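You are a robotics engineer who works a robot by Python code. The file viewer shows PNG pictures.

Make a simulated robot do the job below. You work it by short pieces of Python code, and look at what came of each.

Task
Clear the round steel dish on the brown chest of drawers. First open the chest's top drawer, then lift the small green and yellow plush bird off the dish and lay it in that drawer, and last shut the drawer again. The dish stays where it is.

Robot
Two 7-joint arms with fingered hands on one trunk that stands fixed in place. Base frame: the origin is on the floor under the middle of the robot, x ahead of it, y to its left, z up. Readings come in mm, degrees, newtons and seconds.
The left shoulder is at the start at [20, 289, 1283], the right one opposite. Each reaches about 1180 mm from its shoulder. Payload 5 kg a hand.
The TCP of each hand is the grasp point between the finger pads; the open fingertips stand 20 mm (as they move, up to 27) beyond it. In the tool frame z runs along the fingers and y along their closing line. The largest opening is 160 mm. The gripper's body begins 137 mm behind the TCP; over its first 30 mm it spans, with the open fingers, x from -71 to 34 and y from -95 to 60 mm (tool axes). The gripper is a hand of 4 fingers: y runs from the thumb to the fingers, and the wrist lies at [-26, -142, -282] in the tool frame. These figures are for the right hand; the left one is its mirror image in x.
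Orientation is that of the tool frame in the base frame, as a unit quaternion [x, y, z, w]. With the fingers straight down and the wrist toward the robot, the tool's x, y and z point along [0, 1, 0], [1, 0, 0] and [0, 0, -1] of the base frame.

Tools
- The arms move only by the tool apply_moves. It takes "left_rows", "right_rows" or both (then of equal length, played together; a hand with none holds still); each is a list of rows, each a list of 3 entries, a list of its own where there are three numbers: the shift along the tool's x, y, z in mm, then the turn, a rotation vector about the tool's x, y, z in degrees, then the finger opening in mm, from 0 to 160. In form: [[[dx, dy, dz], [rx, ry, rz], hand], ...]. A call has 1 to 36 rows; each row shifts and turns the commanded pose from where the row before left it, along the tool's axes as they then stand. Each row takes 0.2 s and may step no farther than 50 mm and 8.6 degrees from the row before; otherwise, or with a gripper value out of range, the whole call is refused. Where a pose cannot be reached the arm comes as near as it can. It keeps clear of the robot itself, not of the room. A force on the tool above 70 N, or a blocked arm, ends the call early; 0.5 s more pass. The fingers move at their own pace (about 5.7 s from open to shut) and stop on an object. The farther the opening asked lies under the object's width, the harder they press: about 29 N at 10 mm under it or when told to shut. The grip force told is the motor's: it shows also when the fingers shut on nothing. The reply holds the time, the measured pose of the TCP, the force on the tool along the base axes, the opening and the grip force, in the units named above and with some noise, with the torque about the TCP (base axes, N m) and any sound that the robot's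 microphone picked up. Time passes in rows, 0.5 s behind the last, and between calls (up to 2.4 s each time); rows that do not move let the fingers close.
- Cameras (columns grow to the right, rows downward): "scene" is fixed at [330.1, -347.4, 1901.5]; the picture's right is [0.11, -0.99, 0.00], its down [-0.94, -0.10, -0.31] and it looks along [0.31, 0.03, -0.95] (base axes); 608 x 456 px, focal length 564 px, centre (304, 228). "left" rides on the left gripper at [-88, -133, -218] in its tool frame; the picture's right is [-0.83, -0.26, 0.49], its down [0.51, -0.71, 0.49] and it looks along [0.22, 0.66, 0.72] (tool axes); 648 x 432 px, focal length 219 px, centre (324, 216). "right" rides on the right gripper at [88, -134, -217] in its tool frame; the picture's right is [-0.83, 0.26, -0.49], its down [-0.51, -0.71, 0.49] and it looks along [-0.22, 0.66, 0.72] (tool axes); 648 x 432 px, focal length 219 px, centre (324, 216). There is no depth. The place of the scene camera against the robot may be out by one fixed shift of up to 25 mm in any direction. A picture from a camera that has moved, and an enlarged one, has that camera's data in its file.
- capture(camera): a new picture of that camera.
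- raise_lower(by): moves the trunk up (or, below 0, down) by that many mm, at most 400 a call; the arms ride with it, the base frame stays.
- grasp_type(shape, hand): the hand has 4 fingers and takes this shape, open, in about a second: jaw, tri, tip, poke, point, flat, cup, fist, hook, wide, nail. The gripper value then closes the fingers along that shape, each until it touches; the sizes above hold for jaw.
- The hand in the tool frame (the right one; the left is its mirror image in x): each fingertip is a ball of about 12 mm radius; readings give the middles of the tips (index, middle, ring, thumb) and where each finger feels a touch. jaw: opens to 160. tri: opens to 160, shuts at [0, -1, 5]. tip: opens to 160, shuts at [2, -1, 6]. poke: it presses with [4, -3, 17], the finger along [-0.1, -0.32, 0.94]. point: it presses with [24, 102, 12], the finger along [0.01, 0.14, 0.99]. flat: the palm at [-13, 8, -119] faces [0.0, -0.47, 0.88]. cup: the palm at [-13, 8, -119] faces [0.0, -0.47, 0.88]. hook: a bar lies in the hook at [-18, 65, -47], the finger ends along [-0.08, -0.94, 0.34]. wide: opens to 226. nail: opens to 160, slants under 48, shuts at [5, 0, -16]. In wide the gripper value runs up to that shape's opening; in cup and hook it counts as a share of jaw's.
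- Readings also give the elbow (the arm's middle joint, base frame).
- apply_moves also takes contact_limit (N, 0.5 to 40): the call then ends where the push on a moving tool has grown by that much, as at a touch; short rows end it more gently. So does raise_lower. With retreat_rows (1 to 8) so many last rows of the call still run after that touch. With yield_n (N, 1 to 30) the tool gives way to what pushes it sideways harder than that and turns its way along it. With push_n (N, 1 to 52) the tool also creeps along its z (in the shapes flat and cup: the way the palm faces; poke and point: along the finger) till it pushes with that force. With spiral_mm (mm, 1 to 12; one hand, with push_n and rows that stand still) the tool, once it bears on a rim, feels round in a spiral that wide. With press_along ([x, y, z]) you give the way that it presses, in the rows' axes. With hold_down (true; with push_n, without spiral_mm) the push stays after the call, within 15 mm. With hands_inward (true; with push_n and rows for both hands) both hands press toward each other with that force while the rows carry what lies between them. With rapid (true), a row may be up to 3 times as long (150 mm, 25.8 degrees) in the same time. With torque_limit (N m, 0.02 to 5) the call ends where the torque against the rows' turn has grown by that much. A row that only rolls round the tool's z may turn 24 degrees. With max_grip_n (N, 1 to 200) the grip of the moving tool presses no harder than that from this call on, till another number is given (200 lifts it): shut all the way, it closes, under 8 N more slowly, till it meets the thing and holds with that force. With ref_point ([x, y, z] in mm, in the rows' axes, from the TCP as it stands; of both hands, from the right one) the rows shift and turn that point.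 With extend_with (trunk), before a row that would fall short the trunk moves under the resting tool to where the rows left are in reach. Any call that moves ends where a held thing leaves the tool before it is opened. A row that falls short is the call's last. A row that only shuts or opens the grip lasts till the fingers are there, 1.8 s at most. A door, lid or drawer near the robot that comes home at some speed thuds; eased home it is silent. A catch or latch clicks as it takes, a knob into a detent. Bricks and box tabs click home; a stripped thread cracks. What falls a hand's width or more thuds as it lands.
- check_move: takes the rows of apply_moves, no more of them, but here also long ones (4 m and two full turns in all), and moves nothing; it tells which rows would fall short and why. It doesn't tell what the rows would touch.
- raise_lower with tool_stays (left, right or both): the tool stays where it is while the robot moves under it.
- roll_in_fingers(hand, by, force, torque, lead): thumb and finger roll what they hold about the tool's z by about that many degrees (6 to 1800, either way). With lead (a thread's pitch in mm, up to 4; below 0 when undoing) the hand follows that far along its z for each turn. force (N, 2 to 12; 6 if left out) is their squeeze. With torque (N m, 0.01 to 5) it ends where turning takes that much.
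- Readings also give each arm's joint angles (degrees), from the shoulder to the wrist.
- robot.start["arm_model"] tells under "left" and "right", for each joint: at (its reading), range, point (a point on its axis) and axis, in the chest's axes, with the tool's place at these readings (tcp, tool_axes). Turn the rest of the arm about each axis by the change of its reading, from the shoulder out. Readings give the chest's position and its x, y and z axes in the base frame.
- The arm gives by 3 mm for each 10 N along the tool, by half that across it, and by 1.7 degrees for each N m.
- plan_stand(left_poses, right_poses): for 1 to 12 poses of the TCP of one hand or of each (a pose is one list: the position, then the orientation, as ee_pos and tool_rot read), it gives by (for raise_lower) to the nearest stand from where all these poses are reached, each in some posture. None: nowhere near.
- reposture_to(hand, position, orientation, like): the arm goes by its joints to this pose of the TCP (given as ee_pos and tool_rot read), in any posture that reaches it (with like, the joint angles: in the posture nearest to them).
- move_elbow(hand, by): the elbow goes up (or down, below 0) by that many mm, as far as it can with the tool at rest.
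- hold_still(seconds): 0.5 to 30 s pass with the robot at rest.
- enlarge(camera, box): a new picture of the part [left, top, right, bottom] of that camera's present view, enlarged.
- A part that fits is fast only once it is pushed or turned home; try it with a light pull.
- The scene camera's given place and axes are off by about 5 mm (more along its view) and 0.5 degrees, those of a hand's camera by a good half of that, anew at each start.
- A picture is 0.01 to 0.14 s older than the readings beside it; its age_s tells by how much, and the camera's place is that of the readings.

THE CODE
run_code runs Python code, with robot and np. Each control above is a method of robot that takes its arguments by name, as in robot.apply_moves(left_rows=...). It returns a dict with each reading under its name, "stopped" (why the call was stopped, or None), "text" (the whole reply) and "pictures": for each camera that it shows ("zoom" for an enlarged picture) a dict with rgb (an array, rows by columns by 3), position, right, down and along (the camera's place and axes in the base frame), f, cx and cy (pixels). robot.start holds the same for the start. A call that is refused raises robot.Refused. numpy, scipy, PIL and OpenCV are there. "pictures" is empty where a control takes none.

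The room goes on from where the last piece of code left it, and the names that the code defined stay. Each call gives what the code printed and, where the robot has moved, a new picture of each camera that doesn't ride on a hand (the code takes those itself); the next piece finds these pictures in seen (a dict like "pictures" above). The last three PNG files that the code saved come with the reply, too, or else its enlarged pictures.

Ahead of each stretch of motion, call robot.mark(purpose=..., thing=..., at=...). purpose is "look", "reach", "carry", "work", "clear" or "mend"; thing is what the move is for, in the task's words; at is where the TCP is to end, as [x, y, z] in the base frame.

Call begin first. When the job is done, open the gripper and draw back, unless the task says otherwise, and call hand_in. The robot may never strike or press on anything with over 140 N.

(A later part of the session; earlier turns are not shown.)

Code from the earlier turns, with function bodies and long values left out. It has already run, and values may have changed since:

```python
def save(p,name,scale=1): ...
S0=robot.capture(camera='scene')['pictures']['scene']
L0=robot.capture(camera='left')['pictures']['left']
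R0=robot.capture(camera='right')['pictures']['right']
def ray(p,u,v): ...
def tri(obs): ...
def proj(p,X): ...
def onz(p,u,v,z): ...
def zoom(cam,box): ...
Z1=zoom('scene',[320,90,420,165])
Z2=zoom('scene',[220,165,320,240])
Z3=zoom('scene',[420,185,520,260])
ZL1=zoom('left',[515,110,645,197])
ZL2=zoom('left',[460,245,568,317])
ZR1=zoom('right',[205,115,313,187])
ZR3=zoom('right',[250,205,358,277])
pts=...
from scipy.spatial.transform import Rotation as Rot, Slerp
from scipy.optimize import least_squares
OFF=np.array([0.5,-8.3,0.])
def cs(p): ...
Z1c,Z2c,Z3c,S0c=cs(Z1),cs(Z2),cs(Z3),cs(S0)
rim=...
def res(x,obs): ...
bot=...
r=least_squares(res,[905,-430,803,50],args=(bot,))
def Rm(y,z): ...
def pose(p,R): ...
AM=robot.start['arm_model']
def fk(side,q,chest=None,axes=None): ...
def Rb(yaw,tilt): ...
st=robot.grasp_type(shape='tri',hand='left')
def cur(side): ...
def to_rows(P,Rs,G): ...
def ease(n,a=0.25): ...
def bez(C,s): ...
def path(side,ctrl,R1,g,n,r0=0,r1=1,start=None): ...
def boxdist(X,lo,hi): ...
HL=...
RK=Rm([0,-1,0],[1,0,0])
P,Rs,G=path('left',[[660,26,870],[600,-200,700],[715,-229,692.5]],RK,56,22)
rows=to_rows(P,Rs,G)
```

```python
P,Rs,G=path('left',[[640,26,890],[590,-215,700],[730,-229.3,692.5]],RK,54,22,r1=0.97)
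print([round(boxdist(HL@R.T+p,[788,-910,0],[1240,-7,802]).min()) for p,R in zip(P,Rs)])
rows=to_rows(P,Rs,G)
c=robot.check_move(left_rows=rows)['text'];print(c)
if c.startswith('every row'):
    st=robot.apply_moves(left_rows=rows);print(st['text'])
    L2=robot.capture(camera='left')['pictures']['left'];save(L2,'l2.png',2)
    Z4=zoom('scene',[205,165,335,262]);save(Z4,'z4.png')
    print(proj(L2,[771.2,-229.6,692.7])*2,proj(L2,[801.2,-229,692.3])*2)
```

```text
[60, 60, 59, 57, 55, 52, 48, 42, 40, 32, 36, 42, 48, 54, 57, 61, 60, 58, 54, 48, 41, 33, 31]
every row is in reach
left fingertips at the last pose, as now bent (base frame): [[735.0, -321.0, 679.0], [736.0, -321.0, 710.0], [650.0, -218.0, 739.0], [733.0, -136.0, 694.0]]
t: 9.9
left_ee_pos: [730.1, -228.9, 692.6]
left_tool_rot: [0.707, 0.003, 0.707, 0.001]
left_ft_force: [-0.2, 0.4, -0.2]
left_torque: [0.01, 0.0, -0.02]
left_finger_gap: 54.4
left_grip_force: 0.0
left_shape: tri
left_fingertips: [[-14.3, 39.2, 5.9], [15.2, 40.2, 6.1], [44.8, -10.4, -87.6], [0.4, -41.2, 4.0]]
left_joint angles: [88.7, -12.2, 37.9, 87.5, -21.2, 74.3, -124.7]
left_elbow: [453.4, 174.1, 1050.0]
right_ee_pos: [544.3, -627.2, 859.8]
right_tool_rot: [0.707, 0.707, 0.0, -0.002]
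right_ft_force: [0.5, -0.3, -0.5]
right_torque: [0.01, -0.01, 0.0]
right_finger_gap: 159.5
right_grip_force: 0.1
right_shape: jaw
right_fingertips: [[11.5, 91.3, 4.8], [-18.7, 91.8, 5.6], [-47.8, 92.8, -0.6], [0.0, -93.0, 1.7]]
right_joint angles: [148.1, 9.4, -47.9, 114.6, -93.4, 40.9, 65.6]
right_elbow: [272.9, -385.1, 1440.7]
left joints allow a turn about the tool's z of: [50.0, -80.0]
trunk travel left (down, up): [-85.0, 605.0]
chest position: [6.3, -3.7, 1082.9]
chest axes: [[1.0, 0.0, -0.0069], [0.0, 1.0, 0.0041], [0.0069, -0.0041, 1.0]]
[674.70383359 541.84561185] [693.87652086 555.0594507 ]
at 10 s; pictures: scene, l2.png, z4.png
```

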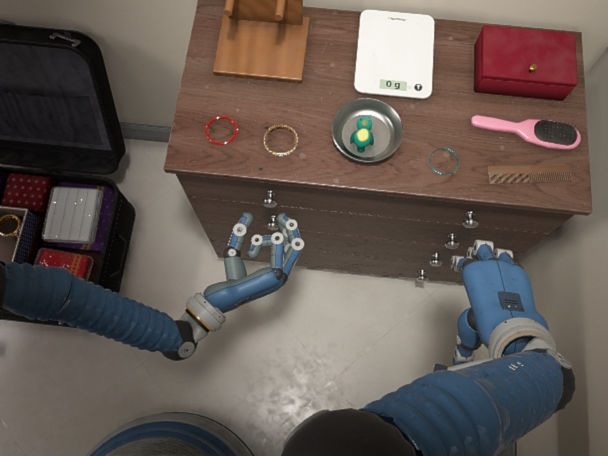

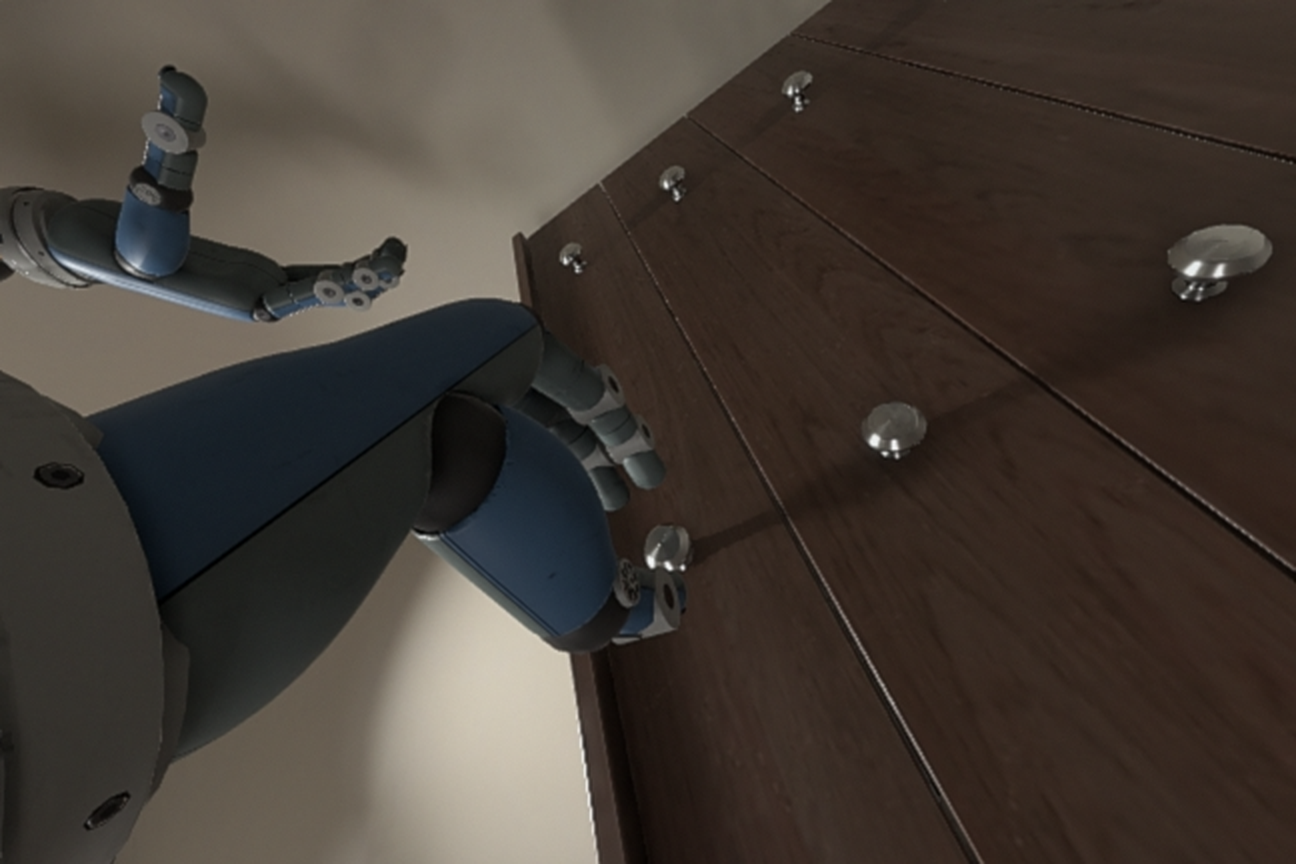

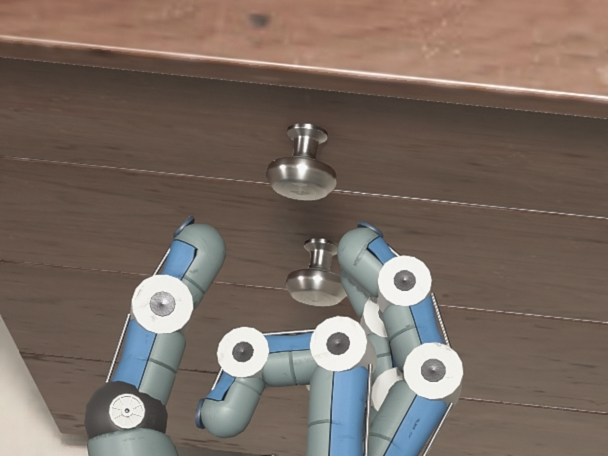

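```python
ZL3=zoom('left',[270,215,390,295]);save(ZL3,'a.png',2)
p,R=cur('left');tips=np.array(st['left_fingertips'])@R.T+p;print(tips.round(1))
print('left',[(proj(ZL3,t)*2).round(1) for t in tips])
print('scene raw',[proj(Z4,t).round(1) for t in tips]);print('scene cor',[proj(cs(Z4),t).round(1) for t in tips])
R2=robot.capture(camera='right')['pictures']['right'];save(R2,'r2.png',2)
u,v=proj(R2,[755,-229,692]);print(u,v)
ZR4=zoom('right',[int(u-60),int(v-40),int(u+60),int(v+40)]);save(ZR4,'b.png',2)
print('right',[(proj(ZR4,t)*2).round(1) for t in tips],proj(ZR4,[771.2,-229.6,692.7])*2)
```

```text
[[ 736.1 -268.2  678.5]
 [ 736.3 -269.   708. ]
 [ 642.5 -218.5  737.3]
 [ 734.  -187.7  692.8]]
left [array([606. , 189.8]), array([408.9, 299.3]), array([-337.5,  492.2]), array([686.6, 854.9])]
scene raw [array([390. , 275.1]), array([390.2, 255.2]), array([255.4, 415.9]), array([223.9, 253.1])]
scene cor [array([373. , 274.3]), array([372.8, 254.4]), array([237.2, 415.1]), array([206.8, 252.4])]
144.24891792750165 109.36291489918362
right [array([790.5, 664.3]), array([784.9, 537.9]), array([-111.6,  430.7]), array([313.6, 334.7])] [721.7095242  400.95950984]
at 10 s; pictures: a.png, r2.png, b.png
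```

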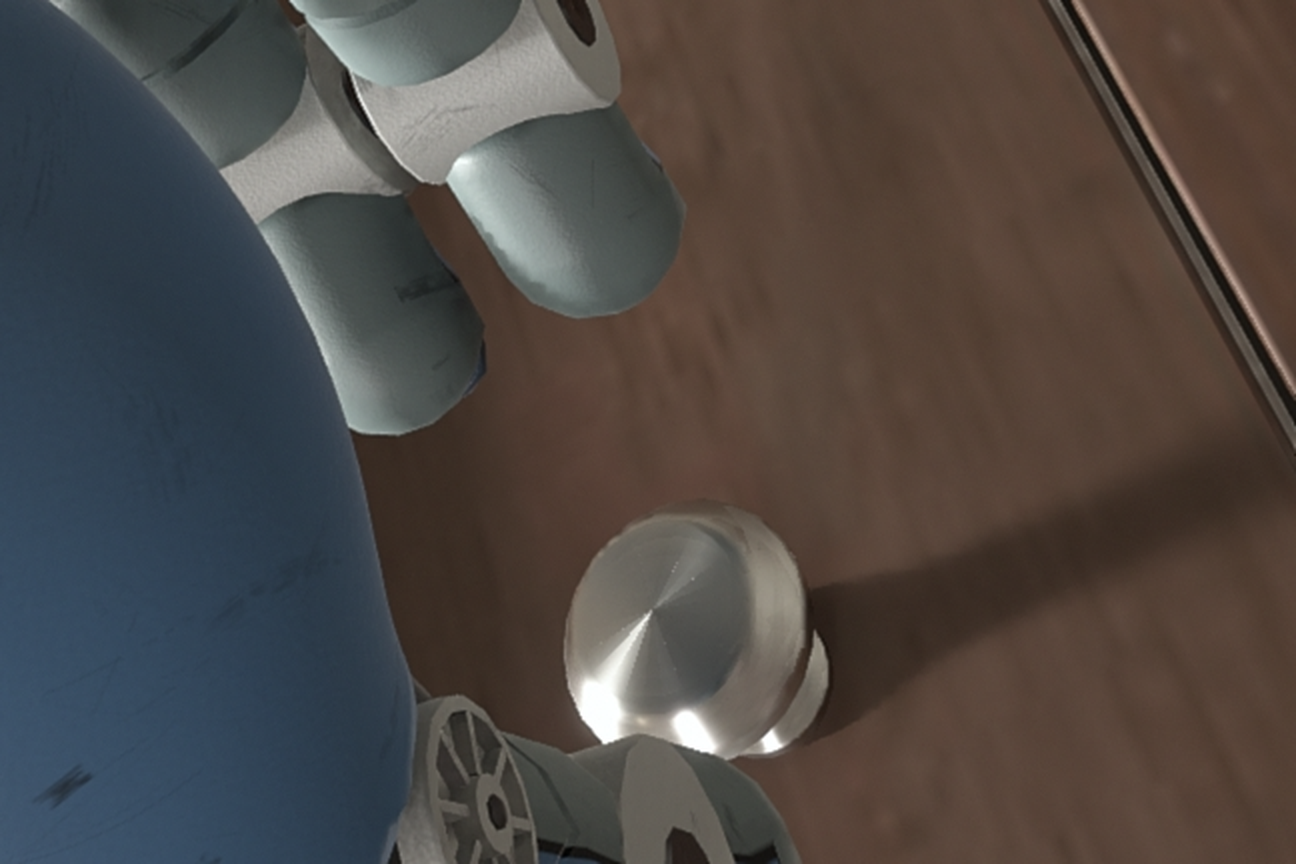

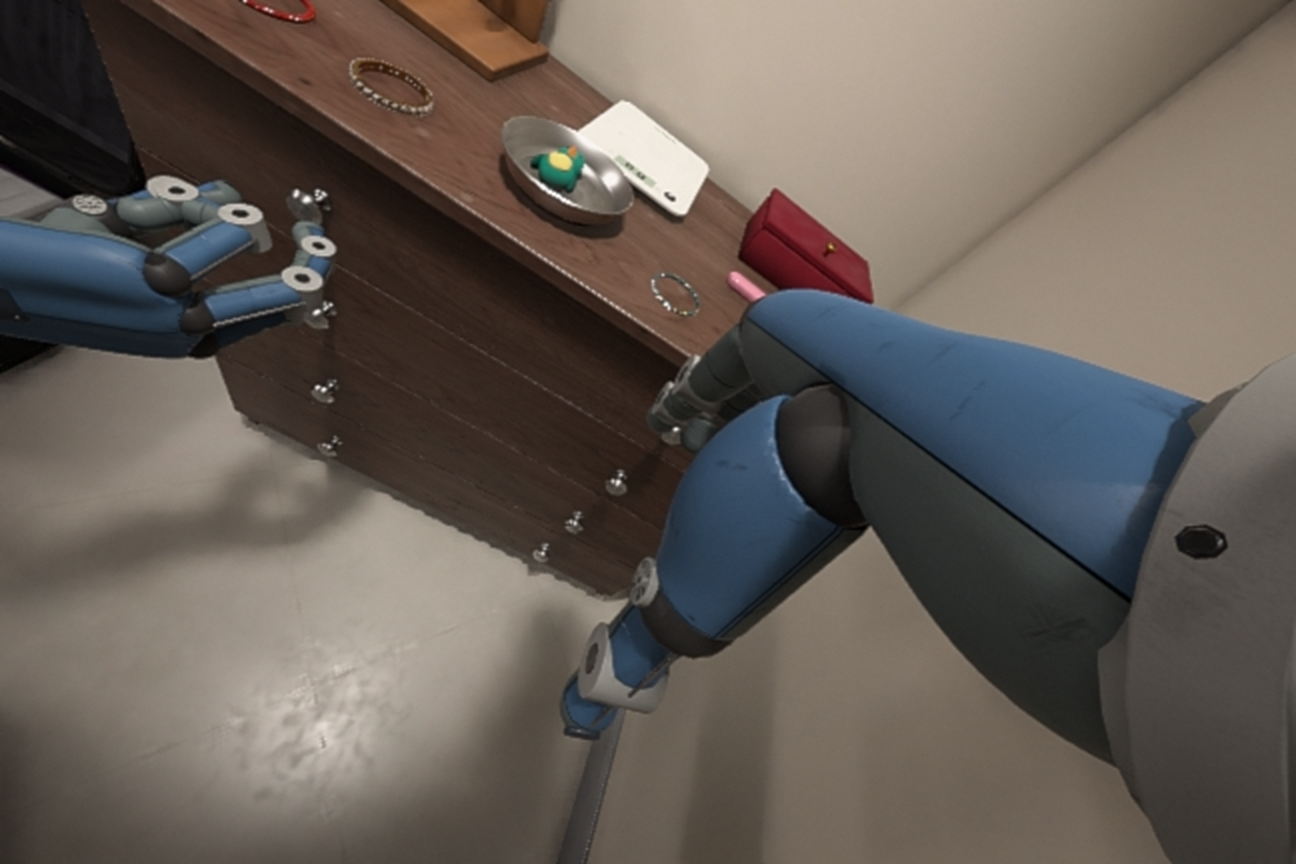

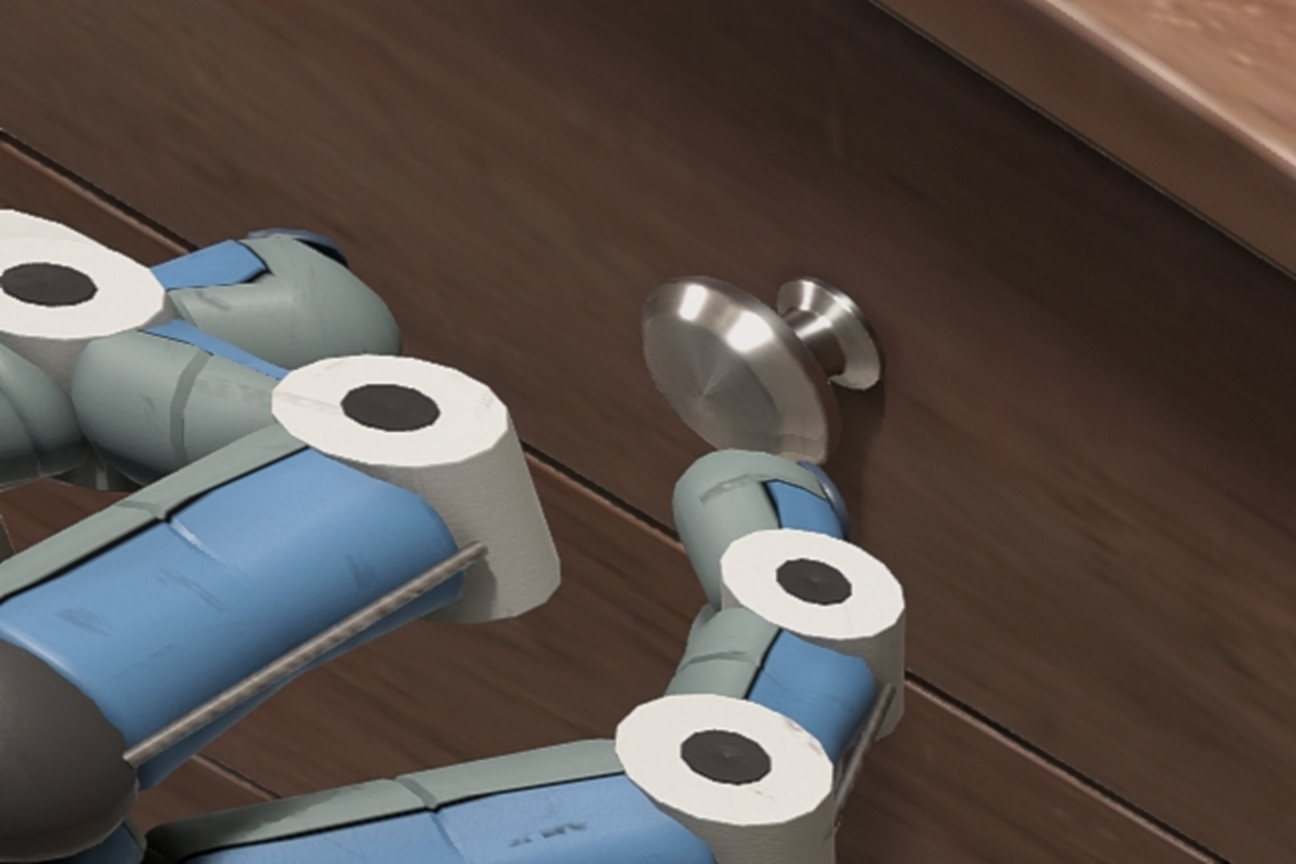

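```python
p,R=cur('left');T=np.array(st['left_fingertips'])
def balls(a,b):
    B=T.copy();B[:2,1]-=a;B[3,1]+=a;B[:,2]+=b;return B@R.T+p
for a,b in ((3,2),(3,3.5)):
    B=balls(a,b)
    dl=np.mean([np.array([592,224])/2-proj(ZL3,B[0]),np.array([396,346])/2-proj(ZL3,B[1])],0)
    ds=np.mean([np.array([205,245])-proj(cs(Z4),B[3]),np.array([360,247])-proj(cs(Z4),B[1])],0)
    dr=np.mean([np.array([325,315])/2-proj(ZR4,B[3]),np.array([750,520])/2-proj(ZR4,B[1])],0)
    print(dl,ds,dr)
    o=[(ZL3,*(np.array([652,612])/2-dl)),(cs(Z4),*(np.array([299.5,187])-ds)),(ZR4,*(np.array([706,397])/2-dr))]
    print(tri(o),tri(o[:2]))
print(tri([(ZL3,326,306),(cs(Z4),299.5,187),(ZR4,353,198.5)]),tri([(ZL3,326,306),(ZL2,354,245)]))
```

```text
[-13.73098496   7.49994606] [-7.75191573 -3.50102714] [-10.79474997  -7.29859764]
(array([ 768.5, -232.7,  696.3]), [1.3, 1.0, 2.0]) (array([ 769.2, -232.6,  697.7]), [0.1, 0.1])
[-16.77814545   5.03060207] [-8.13620372 -0.57832984] [-14.26737256  -5.63944311]
(array([ 770.1, -232.7,  696.3]), [1.4, 1.0, 2.0]) (array([ 770.7, -232.5,  697.7]), [0.2, 0.2])
(array([ 767.2, -230.4,  699.5]), [1.5, 2.9, 2.9]) (array([ 769.6, -230.3,  701.3]), [2.1, 2.1])
at 10 s; pictures: none, as the robot has not moved
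```

```python
robot.mark(purpose='reach',thing="left knob of the chest's top drawer",at=[779.5,-232,697])
P,Rs,G=path('left',[[745,-232,697],[755,-232,697],[779.5,-232,697]],RK,46,8)
st=robot.apply_moves(left_rows=to_rows(P,Rs,G),contact_limit=5)
def show(side):
    print('\n'.join(l for l in st['text'].split('\n') if not l.startswith('right' if side=='left' else 'left') and not l.startswith('chest')), '\nstopped:',st['stopped'])
show('left')
save(zoom('scene',[220,165,320,240]),'a.png');save(zoom('left',[270,215,390,295]),'b.png');save(zoom('right',[95,65,215,145]),'c.png')
```

```text
t: 12.6
left_ee_pos: [776.9, -232.0, 699.5]
left_tool_rot: [0.707, -0.002, 0.707, 0.0]
left_ft_force: [-0.9, -0.1, 0.8]
left_torque: [0.02, 0.03, -0.03]
left_finger_gap: 45.3
left_grip_force: 0.1
left_shape: tri
left_fingertips: [[-15.7, 35.5, 7.1], [15.0, 34.5, 5.7], [45.3, -11.0, -85.7], [0.3, -37.3, 4.1]]
left_touch: [-, -, -, [-5.2, -41.9, 20.8]]
left_joint angles: [89.3, -12.1, 37.6, 81.2, -21.9, 67.6, -122.1]
left_elbow: [451.8, 178.3, 1051.1]
left joints allow a turn about the tool's z of: [40.0, -80.0]
trunk travel left (down, up): [-85.0, 605.0] 
stopped: None
at 13 s; pictures: scene, a.png, b.png, c.png
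```

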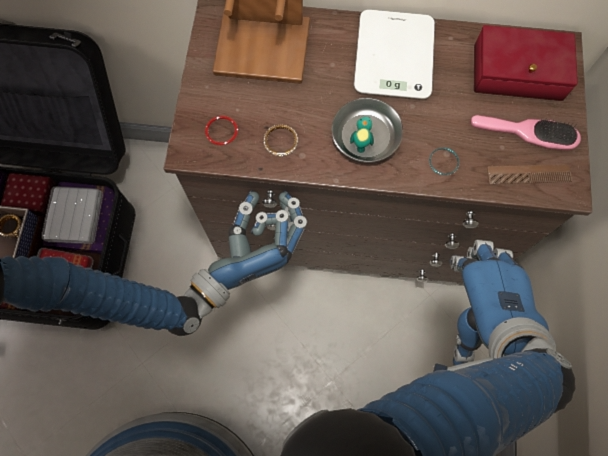

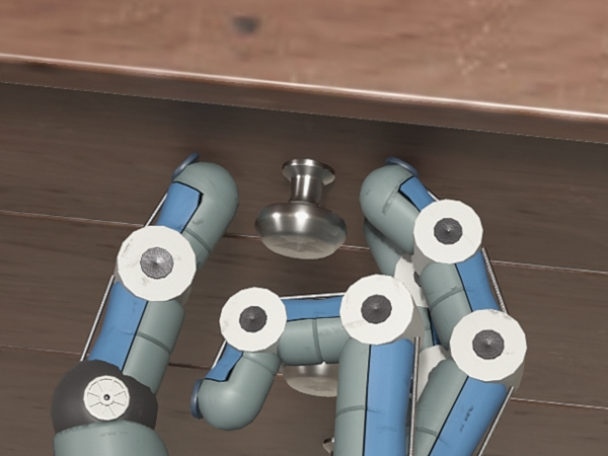

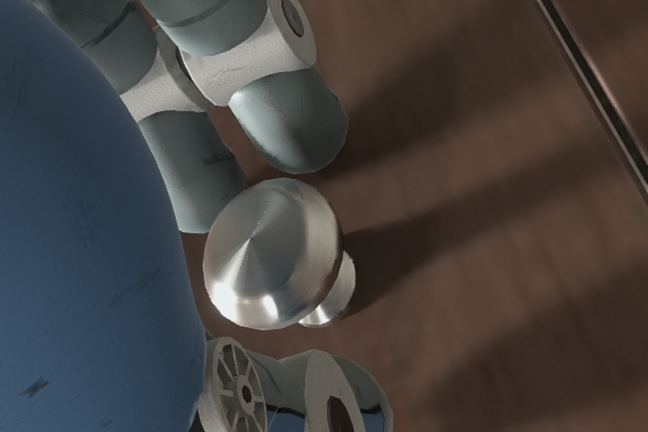

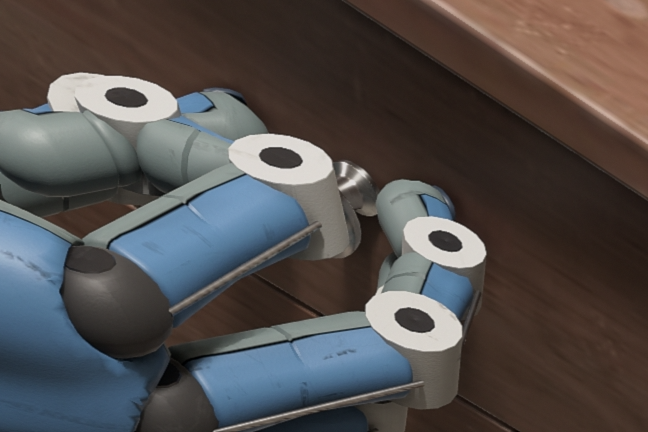

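```python
st=robot.apply_moves(left_rows=[[[-1.5,0,-0.5],[0,0,0],8],[[0,0,0],[0,0,0],5]],max_grip_n=25)
show('left')
save(zoom('scene',[220,165,320,240]),'a.png');save(zoom('left',[270,215,390,295]),'b.png')
p,R=cur('left')
P,Rs,G=path('left',[p+[-250,0,0]],None,5,18)
print(robot.check_move(left_rows=to_rows(P,Rs,G))['text'])
```

```text
t: 13.9
left_ee_pos: [779.1, -231.7, 699.0]
left_tool_rot: [0.707, -0.002, 0.707, 0.0]
left_ft_force: [1.3, 1.5, 0.1]
left_torque: [0.02, 0.04, 0.07]
left_finger_gap: 22.5
left_grip_force: 24.8
left_shape: tri
left_fingertips: [[-15.6, 21.7, 5.8], [13.7, 19.8, 6.5], [46.0, -10.2, -98.2], [-0.4, -26.8, 4.3]]
left_touch: [[-10.1, 17.0, 6.7], [9.9, 13.5, 3.2], -, [-2.3, -18.0, 5.1]]
left_joint angles: [89.2, -12.2, 37.7, 81.0, -21.8, 67.5, -122.1]
left_elbow: [452.5, 175.7, 1051.9]
left joints allow a turn about the tool's z of: [40.0, -80.0]
trunk travel left (down, up): [-85.0, 605.0] 
stopped: None
every row is in reach
left fingertips at the last pose, as now bent (base frame): [[536.0, -255.0, 681.0], [536.0, -253.0, 712.0], [432.0, -223.0, 741.0], [534.0, -206.0, 697.0]]
at 14 s; pictures: scene, a.png, b.png
```

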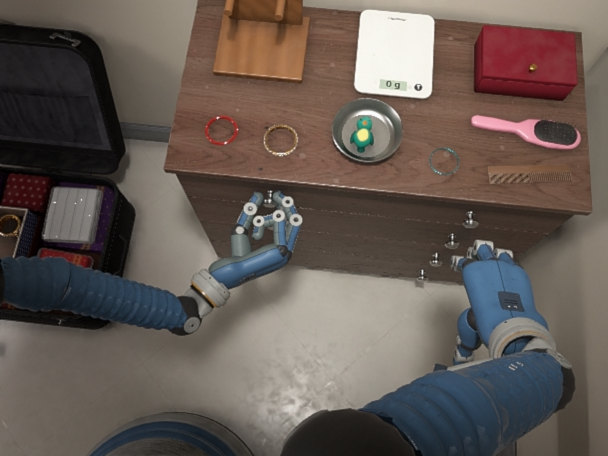

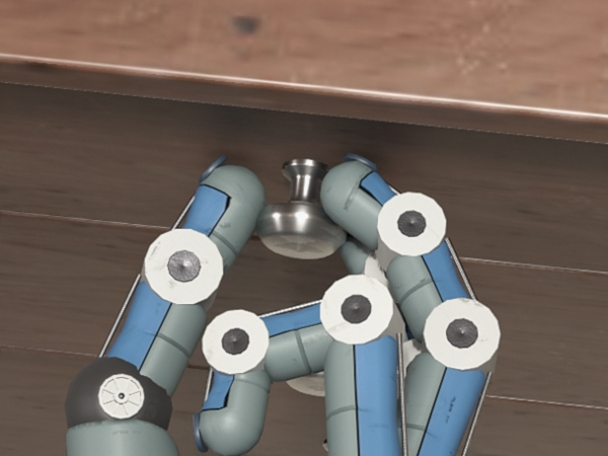

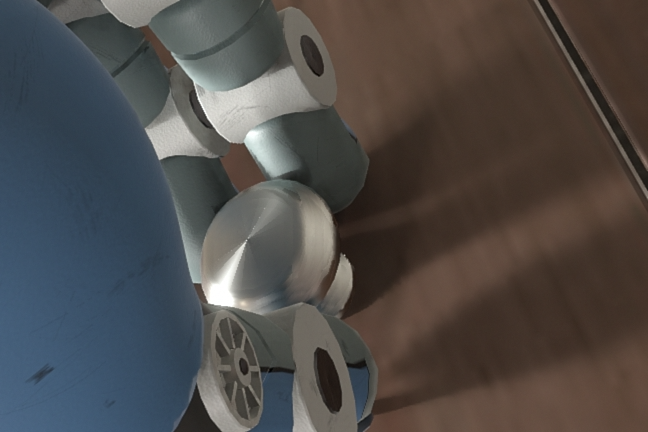

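```python
p,R=cur('left');PK=p.copy()
robot.mark(purpose='work',thing="chest's top drawer (pull open)",at=list(p+[-230,0,0]))
P,Rs,G=path('left',[p+[-230,0,0]],None,5,20)
st=robot.apply_moves(left_rows=to_rows(P,Rs,G),yield_n=8)
show('left')
R3=robot.capture(camera='right')['pictures']['right'];save(R3,'r3.png',2)
S3=robot.capture(camera='scene')['pictures']['scene'];save(S3,'s3.png',2)
```

```text
t: 18.4
left_ee_pos: [555.2, -231.4, 699.1]
left_tool_rot: [0.706, -0.002, 0.708, -0.002]
left_ft_force: [12.4, -1.8, 0.4]
left_torque: [0.05, 0.01, 0.06]
left_finger_gap: 21.2
left_grip_force: 25.2
left_shape: tri
left_fingertips: [[-15.5, 22.9, 6.4], [15.2, 21.7, 6.5], [44.6, -6.6, -103.2], [0.1, -25.8, 4.1]]
left_touch: [[-11.5, 15.6, 3.3], [10.5, 14.0, 3.4], -, [-1.5, -15.4, 3.8]]
left_joint angles: [88.8, -19.4, 37.6, 106.1, -14.8, 96.1, -131.5]
left_elbow: [433.1, 119.9, 1047.7]
left joints allow a turn about the tool's z of: [40.0, -90.0]
trunk travel left (down, up): [-85.0, 605.0] 
stopped: None
at 18 s; pictures: scene, r3.png, s3.png
```

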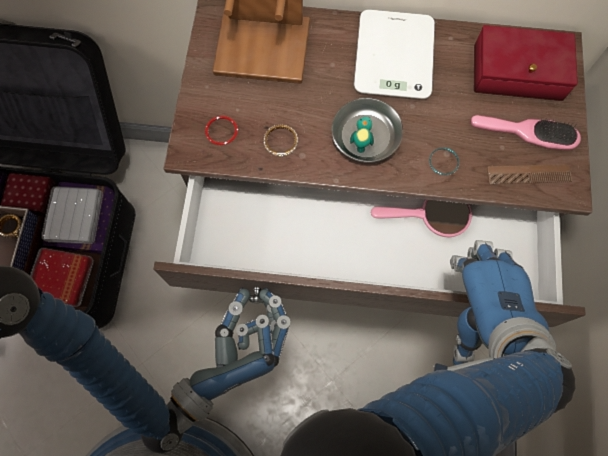

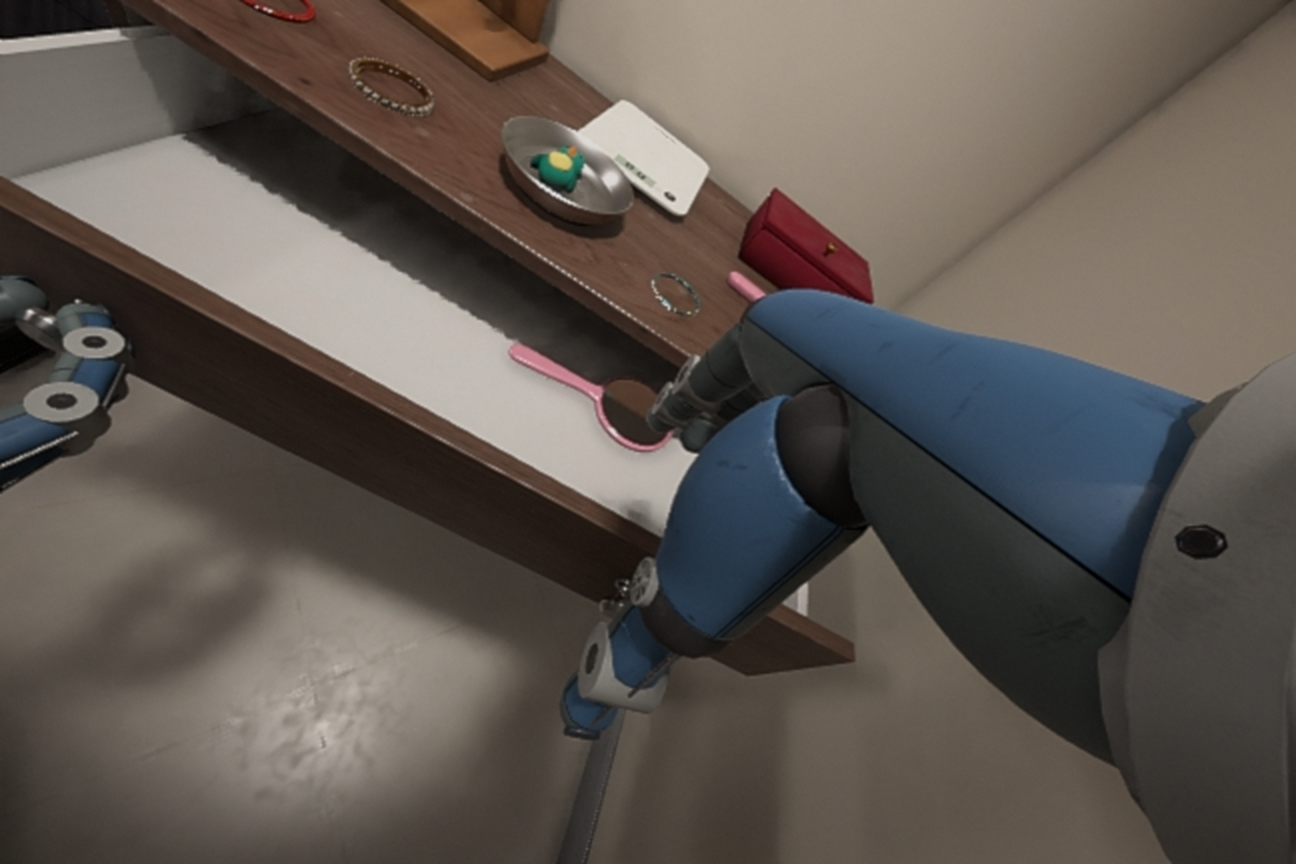

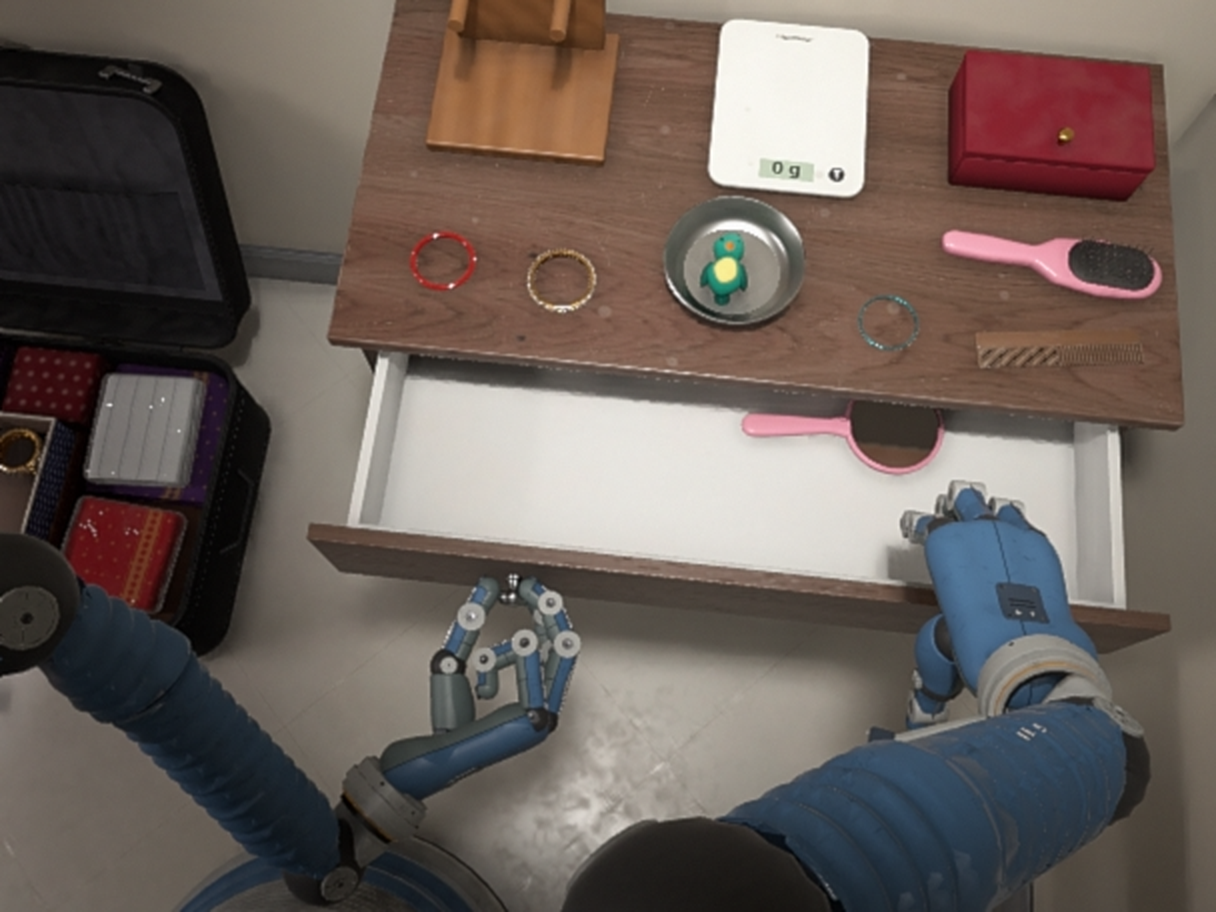

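```python
S3c=cs(S3)
print('mirror tip',tri([(S3c,748/2,424/2),(R3,516/2,350/2)]))
print('front corner top',tri([(S3c,1169/2,629/2),(R3,854/2,659/2)]),tri([(S3c,1168/2,616/2),(R3,853/2,644/2)]))
print('peg',tri([(S0c,559/2,35/2),(L0,840/2,246/2),(R0,468/2,70/2)]))
print('inner front', onz(S3c,700/2,562/2,775),'edge',onz(S3c,700/2,376/2,799))
RB=Rb(-85,9)
PB=np.array([913,-424,825.]);PA=PB-RB[:,2]*55
P,Rs,G=path('right',[[620,-590,950],[860,-440,990],PA],RB,56,20,r1=0.92)
HR=HL*[-1,1,1]
print([round(min(boxdist(HR@R.T+p,[788,-910,0],[1240,-7,805]).min(),boxdist(HR@R.T+p,[838,-505,0],[992,-352,832]).min())) for p,R in zip(P,Rs)])
rows=to_rows(P,Rs,G);print(max(np.linalg.norm(r[0]) for r in rows),max(np.linalg.norm(r[1]) for r in rows))
print(robot.check_move(right_rows=rows+[[[0,0,30],[0,0,0],56]]*2)['text'])
```

```text
mirror tip (array([ 792.8, -471. ,  658.5]), [0.3, 0.3])
front corner top (array([ 578.6, -897.2,  768.2]), [0.6, 0.6]) (array([ 591.9, -896.6,  768.4]), [0.7, 0.7])
peg (array([1064. , -228. ,  975.3]), [1.9, 2.0, 2.6])
inner front [ 595.08875293 -421.82588515  775.        ] edge [ 788.92663888 -404.25372376  799.        ]
[129, 128, 123, 115, 106, 98, 96, 99, 105, 110, 106, 97, 93, 88, 79, 66, 50, 36, 21, 12, 9]
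30.45846755829978 6.186959592562408
right hand would fall short: row 11, 12, 13, 14, 15, 16, 17 (row 11: joint 2, 7 at its end (1 is at the shoulder); short by 7.0 mm and 2.0 degrees; another posture of the arm reaches the last pose; with extend_with the robot looks for a place from which the rows are in reach)
right fingertips at the last pose, as now bent (base frame): [[932.0, -513.0, 819.0], [903.0, -517.0, 813.0], [874.0, -521.0, 815.0], [905.0, -331.0, 819.0]]
at 18 s; pictures: scene
```

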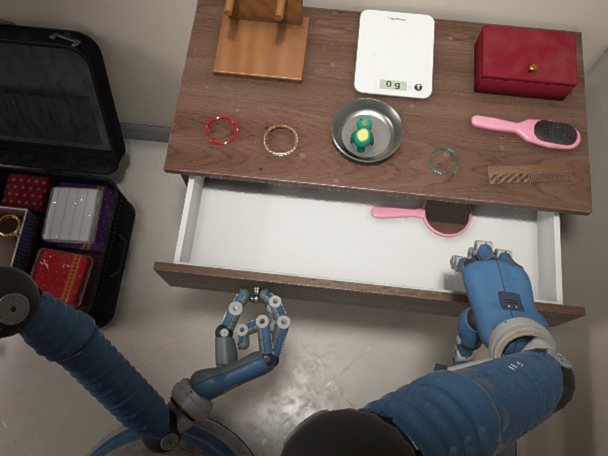

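```python
def ik(side,p,R,q0,wreg=0.02,margin=0):
    lo,hi=np.array(AM[side]['range']).T;lo=lo+margin;hi=hi-margin
    pc,Rc,_=fk(side,st[side+'_joint angles'],st['chest position'],st['chest axes']);off=np.array(st[side+'_ee_pos'])-pc
    def f(q):
        a,B,_=fk(side,q,st['chest position'],st['chest axes'])
        return np.r_[a+off-p,Rot.from_matrix(B@R.T).as_rotvec(degrees=True)*5,wreg*(q-np.array(q0))]
    r=least_squares(f,np.clip(q0,lo+.01,hi-.01),bounds=(lo,hi));return r.x,np.linalg.norm(r.fun[:6])
q=np.array(st['right_joint angles'])
for p,R in list(zip(P,Rs))[::2]:
    q,e=ik('right',p,R,q);print(p.round(),q.round(),round(e,1))
qe=q
for yaw in (-85,-78,-70):
    for tilt in (5,10,15):
        R=Rb(yaw,tilt)
        for nm,pp,RR in (('pick',PB,R),('above',PB-R[:,2]*55,R)):
            qq,e=ik('right',pp,RR,qe,margin=3);print(yaw,tilt,nm,qq.round(),round(e,1))
for yaw in (-85,-70,-55,-40):
  for y in (-400,-470):
    qq,e=ik('right',np.array([705,y,680]),Rb(yaw,3),qe,margin=3);print(yaw,y,'drawer',qq.round(),round(e,1))
```

```text
[ 544. -627.  860.] [148.   9. -48. 114. -94.  41.  67.] 0.0
[ 552. -623.  868.] [148.   7. -48. 114. -94.  40.  70.] 0.0
[ 578. -609.  890.] [148.   3. -47. 114. -92.  37.  80.] 0.0
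[ 623. -584.  915.] [146.  -5. -45. 113. -91.  32.  99.] 0.0
[ 674. -554.  933.] [140. -15. -46. 109. -96.  31. 125.] 0.0
[ 725. -524.  944.] [ 134.  -23.  -50.  102. -109.   31.  158.] 0.0
[ 778. -493.  946.] [ 133.  -23.  -47.   98. -111.   28.  172.] 41.0
[ 830. -463.  939.] [ 133.  -23.  -41.  100. -100.   17.  172.] 96.0
[ 877. -438.  916.] [128.   3.   3.  62. -47. -61. 107.] 0.0
[ 899. -427.  890.] [122.   2.   4.  55. -46. -64. 108.] 0.0
[ 904. -425.  879.] [121.   1.   4.  53. -46. -64. 108.] 0.0
-85 5 pick [113.   1.   4.  43. -45. -68. 104.] 0.0
-85 5 above [117.   1.   5.  44. -45. -71. 102.] 0.0
-85 10 pick [117.   1.   3.  53. -47. -60. 111.] 0.0
-85 10 above [122.   1.   3.  55. -46. -62. 109.] 0.0
-85 15 pick [120.   0.   1.  61. -49. -52. 119.] 0.0
-85 15 above [126.   1.   1.  64. -48. -54. 117.] 0.0
-78 5 pick [116.   2.   5.  50. -47. -61. 101.] 0.0
-78 5 above [120.   3.   5.  51. -47. -64.  99.] 0.0
-78 10 pick [119.   2.   3.  58. -49. -54. 108.] 0.0
-78 10 above [124.   3.   4.  60. -49. -56. 106.] 0.0
-78 15 pick [122.   2.   1.  65. -51. -46. 115.] 0.0
-78 15 above [128.   2.   2.  68. -51. -48. 113.] 0.0
-70 5 pick [119.   4.   5.  56. -50. -54.  97.] 0.0
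-70 5 above [123.   4.   6.  56. -50. -58.  95.] 0.0
-70 10 pick [122.   4.   4.  63. -53. -47. 104.] 0.0
-70 10 above [127.   5.   5.  65. -52. -50. 101.] 0.0
-70 15 pick [124.   4.   1.  69. -55. -40. 111.] 0.0
-70 15 above [130.   5.   2.  72. -54. -42. 109.] 0.0
-85 -400 drawer [124.  -8.  -4.  94. -52. -39. 134.] 0.0
-85 -470 drawer [124.  -3.  -8.  94. -54. -36. 131.] 0.0
-70 -400 drawer [126. -11.  -8. 101. -61. -25. 132.] 0.0
-70 -470 drawer [125.  -8. -15. 100. -62. -20. 129.] 0.0
-55 -400 drawer [ 128.   11.    8.  106. -101.  -38.  142.] 0.0
-55 -470 drawer [ 128.   20.    6.  104. -106.  -38.  138.] 0.0
-40 -400 drawer [ 127.   25.   15.  109. -119.  -42.  133.] 0.0
-40 -470 drawer [ 129.   32.   12.  107. -121.  -40.  127.] 0.0
at 18 s; pictures: none, as the robot has not moved
```

```python
def fkb(side,q):
    pc,Rc,_=fk(side,st[side+'_joint angles'],st['chest position'],st['chest axes']);p0,R0_=cur(side)
    a,B,J=fk(side,q,st['chest position'],st['chest axes'])
    return a+p0-pc,Rot.from_matrix(R0_@Rc.T@B).as_matrix(),J
def clear(P,Rs): return [round(min(boxdist(HR@R.T+p,[788,-910,0],[1240,-7,805]).min(),boxdist(HR@R.T+p,[838,-505,0],[992,-352,832]).min(),boxdist(HR@R.T+p,[575,-900,600],[598,-15,778]).min())) for p,R in zip(P,Rs)]
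RB=Rb(-83,10);PA=PB-RB[:,2]*60
q0=np.array(st['right_joint angles']);q1,e=ik('right',PA,RB,[122,1,3,55,-46,-62,109]);print(q1.round(),e)
s=ease(20);F=[fkb('right',q0+(q1-q0)*t) for t in s]
Pj=np.array([f[0] for f in F]);Rj=np.array([f[1] for f in F])
for f in F[::2]: print(f[0].round(),f[1][:,2].round(2),f[1][:,1].round(2))
print(clear(Pj,Rj))
rows=to_rows(Pj,Rj,[56]*21);print(max(np.linalg.norm(r[0]) for r in rows),max(np.linalg.norm(r[1]) for r in rows))
print(robot.check_move(right_rows=rows+[[[0,0,30],[0,0,0],56]]*2)['text'])
for r0,r1 in ((0,1),(0.2,1),(0.35,1),(0,0.7)):
    P,Rs,G=path('right',[[620,-590,950],[860,-440,990],PA],RB,56,24,r0=r0,r1=r1)
    print(r0,r1,robot.check_move(right_rows=to_rows(P,Rs,G)+[[[0,0,30],[0,0,0],56]]*2)['text'].split('\n')[0])
print(robot.check_move(right_rows=rows).keys())
```

```text
[123.   2.   3.  57. -46. -61. 108.] 0.0005839407223687791
[ 545. -627.  860.] [-0.  0. -1.] [ 1.  0. -0.]
[ 562. -635.  860.] [ 0.   -0.02 -1.  ] [ 1.   -0.03  0.  ]
[ 615. -653.  865.] [ 0.02 -0.09 -1.  ] [ 0.99 -0.12  0.03]
[ 696. -666.  878.] [ 0.05 -0.16 -0.98] [ 0.96 -0.27  0.1 ]
[ 772. -658.  893.] [ 0.1  -0.21 -0.97] [ 0.89 -0.43  0.18]
[ 833. -633.  904.] [ 0.14 -0.21 -0.97] [ 0.78 -0.58  0.24]
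[ 877. -592.  908.] [ 0.17 -0.18 -0.97] [ 0.63 -0.74  0.25]
[ 902. -540.  904.] [ 0.19 -0.13 -0.97] [ 0.46 -0.87  0.2 ]
[ 909. -481.  895.] [ 0.18 -0.05 -0.98] [ 0.28 -0.95  0.1 ]
[ 905. -440.  887.] [ 0.17  0.   -0.99] [ 0.16 -0.99  0.02]
[ 903. -425.  884.] [ 0.16  0.02 -0.99] [ 0.12 -0.99 -0.  ]
[54, 55, 55, 55, 56, 43, 49, 54, 56, 51, 45, 36, 24, 25, 22, 21, 17, 17, 16, 13, 13]
42.649768885657515 6.703570541137014
every row is in reach
right fingertips at the last pose, as now bent (base frame): [[934.0, -512.0, 824.0], [905.0, -517.0, 818.0], [876.0, -522.0, 819.0], [900.0, -331.0, 824.0]]
0 1 right hand would fall short: row 14, 15, 16, 17, 18, 19, 20, 21, 22 (row 14: joint 2, 7 at its end (1 is at the shoulder); short by 5.0 mm and 1.0 degrees; another posture of the arm reaches the last pose; with extend_with the robot looks for a place from which the rows are in reach)
0.2 1 right hand would fall short: row 15, 16, 17, 18, 19, 20, 21, 22, 24 (row 15: joint 2, 7 at its end (1 is at the shoulder); short by 5.0 mm and 1.0 degrees; another posture of the arm reaches the last pose; with extend_with the robot looks for a place from which the rows are in reach)
0.35 1 right hand would fall short: row 16, 17, 18, 19, 20, 21, 22, 24 (row 16: joint 2, 7 at its end (1 is at the shoulder); short by 9.0 mm and 3.0 degrees; another posture of the arm reaches the last pose; with extend_with the robot looks for a place from which the rows are in reach)
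0 0.7 right hand would fall short: row 12, 13, 14, 15, 16, 17, 18, 20 (row 12: joint 2, 7 at its end (1 is at the shoulder); short by 13.0 mm and 4.0 degrees; another posture of the arm reaches the last pose; with extend_with the robot looks for a place from which the rows are in reach)
dict_keys(['stopped', 'text', 'every row is in reach', 'right fingertips at the last pose, as now bent (base frame)', 'pictures'])
at 18 s; pictures: scene
```

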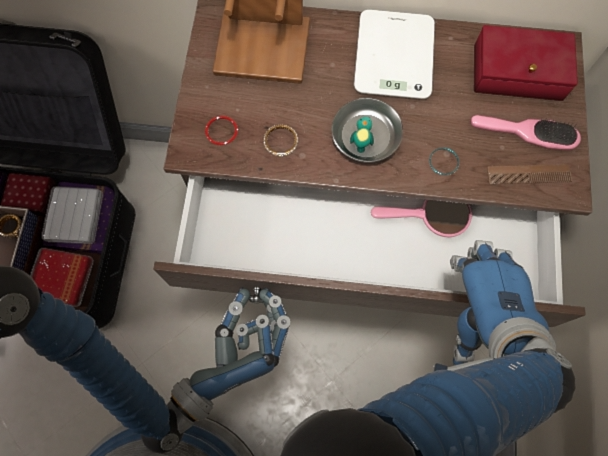

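```python
robot.mark(purpose='reach',thing='small green and yellow plush bird',at=list(PB))
st=robot.grasp_type(shape='tri',hand='right')
q0=np.array(st['right_joint angles']);q1,e=ik('right',PA,RB,[122,1,3,55,-46,-62,109])
s=ease(20);F=[fkb('right',q0+(q1-q0)*t) for t in s]
Pj=np.array([f[0] for f in F]);Rj=np.array([f[1] for f in F]);Pj[:,2]+=15*np.sin(np.pi*s)
rows=to_rows(Pj,Rj,[56]*21)
c=robot.check_move(right_rows=rows+[[[0,0,30],[0,0,0],56]]*2)['text'];print(c,clear(Pj,Rj))
if c.startswith('every row'):
    st=robot.apply_moves(right_rows=rows);print(st['text'],st['stopped'])
    R4=robot.capture(camera='right')['pictures']['right'];save(R4,'r4.png',2)
    Z5=zoom('scene',[300,75,440,180]);save(Z5,'z5.png')
```

```text
right hand would fall short: row 13, 14, 15, 16, 17, 18, 19 (row 13: joint 2, 7 at its end (1 is at the shoulder); short by 31.0 mm and 7.0 degrees; another posture of the arm reaches the last pose; with extend_with the robot looks for a place from which the rows are in reach)
right fingertips at the last pose, as now bent (base frame): [[937.0, -511.0, 824.0], [907.0, -516.0, 818.0], [852.0, -419.0, 899.0], [900.0, -330.0, 824.0]] [55, 55, 57, 58, 61, 50, 59, 66, 68, 65, 60, 46, 37, 37, 32, 27, 22, 20, 17, 14, 13]
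at 19 s; pictures: scene
```

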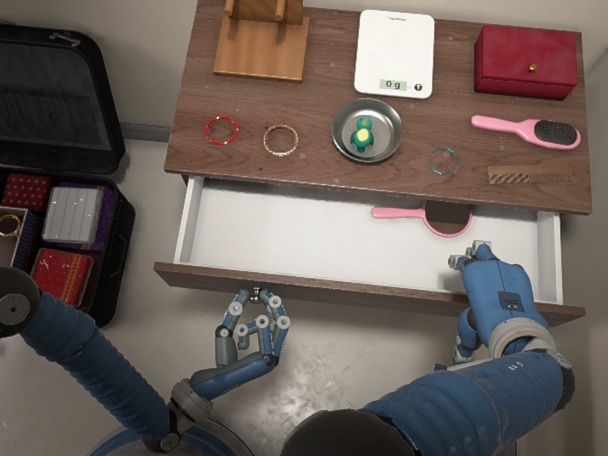

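```python
PA=PB-RB[:,2]*90
q0=np.array(st['right_joint angles']);q1,e=ik('right',PA,RB,[124,1,0,57,-48,-62,109]);print(q1.round(),e)
F=[fkb('right',q0+(q1-q0)*t) for t in np.linspace(0,1,15)]
print(clear([f[0] for f in F],[f[1] for f in F]))
try:
    st=robot.reposture_to(hand='right',position=pose(PA,RB)[:3],orientation=pose(PA,RB)[3:],like=[float(a) for a in q1])
    print(st['text'],st['stopped'])
    R4=robot.capture(camera='right')['pictures']['right'];save(R4,'r4.png',2)
    Z5=zoom('scene',[290,65,450,185]);save(Z5,'z5.png')
except robot.Refused as ex: print('refused',ex)
```

```text
[125.   2.   3.  57. -46. -62. 107.] 0.0004512799497340516
[55, 57, 49, 53, 60, 65, 62, 58, 46, 42, 45, 44, 43, 44, 43]
t: 24.3
left_ee_pos: [554.7, -231.4, 699.1]
left_tool_rot: [0.706, -0.001, 0.709, -0.003]
left_ft_force: [12.8, -0.5, 0.2]
left_torque: [0.09, -0.01, 0.04]
left_finger_gap: 21.2
left_grip_force: 25.0
left_shape: tri
left_fingertips: [[-15.5, 22.9, 6.4], [15.2, 21.7, 6.5], [44.6, -6.6, -103.2], [0.1, -25.8, 4.1]]
left_touch: [[-10.9, 15.5, 3.5], [9.1, 14.5, 2.7], -, [-2.3, -16.4, 3.3]]
left_joint angles: [88.7, -19.6, 37.7, 106.2, -14.7, 96.3, -131.7]
left_elbow: [429.8, 119.4, 1047.9]
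right_ee_pos: [897.7, -425.1, 912.9]
right_tool_rot: [0.994, 0.062, 0.086, -0.004]
right_ft_force: [0.4, -1.0, 0.1]
right_torque: [-0.02, -0.01, -0.02]
right_finger_gap: 157.7
right_grip_force: 0.1
right_shape: tri
right_fingertips: [[14.5, 90.7, 4.2], [-15.1, 92.3, 5.8], [-45.3, -10.5, -85.9], [0.0, -93.0, 1.7]]
right_joint angles: [126.4, 1.2, 2.2, 58.8, -45.0, -60.9, 106.9]
right_elbow: [400.6, -299.0, 1321.0]
trunk travel left (down, up): [-85.0, 605.0]
chest position: [9.3, -3.1, 1082.4]
chest axes: [[1.0, 0.0, -0.0089], [0.0, 1.0, 0.0029], [0.0089, -0.0029, 1.0]] None
at 24 s; pictures: scene, r4.png, z5.png
```

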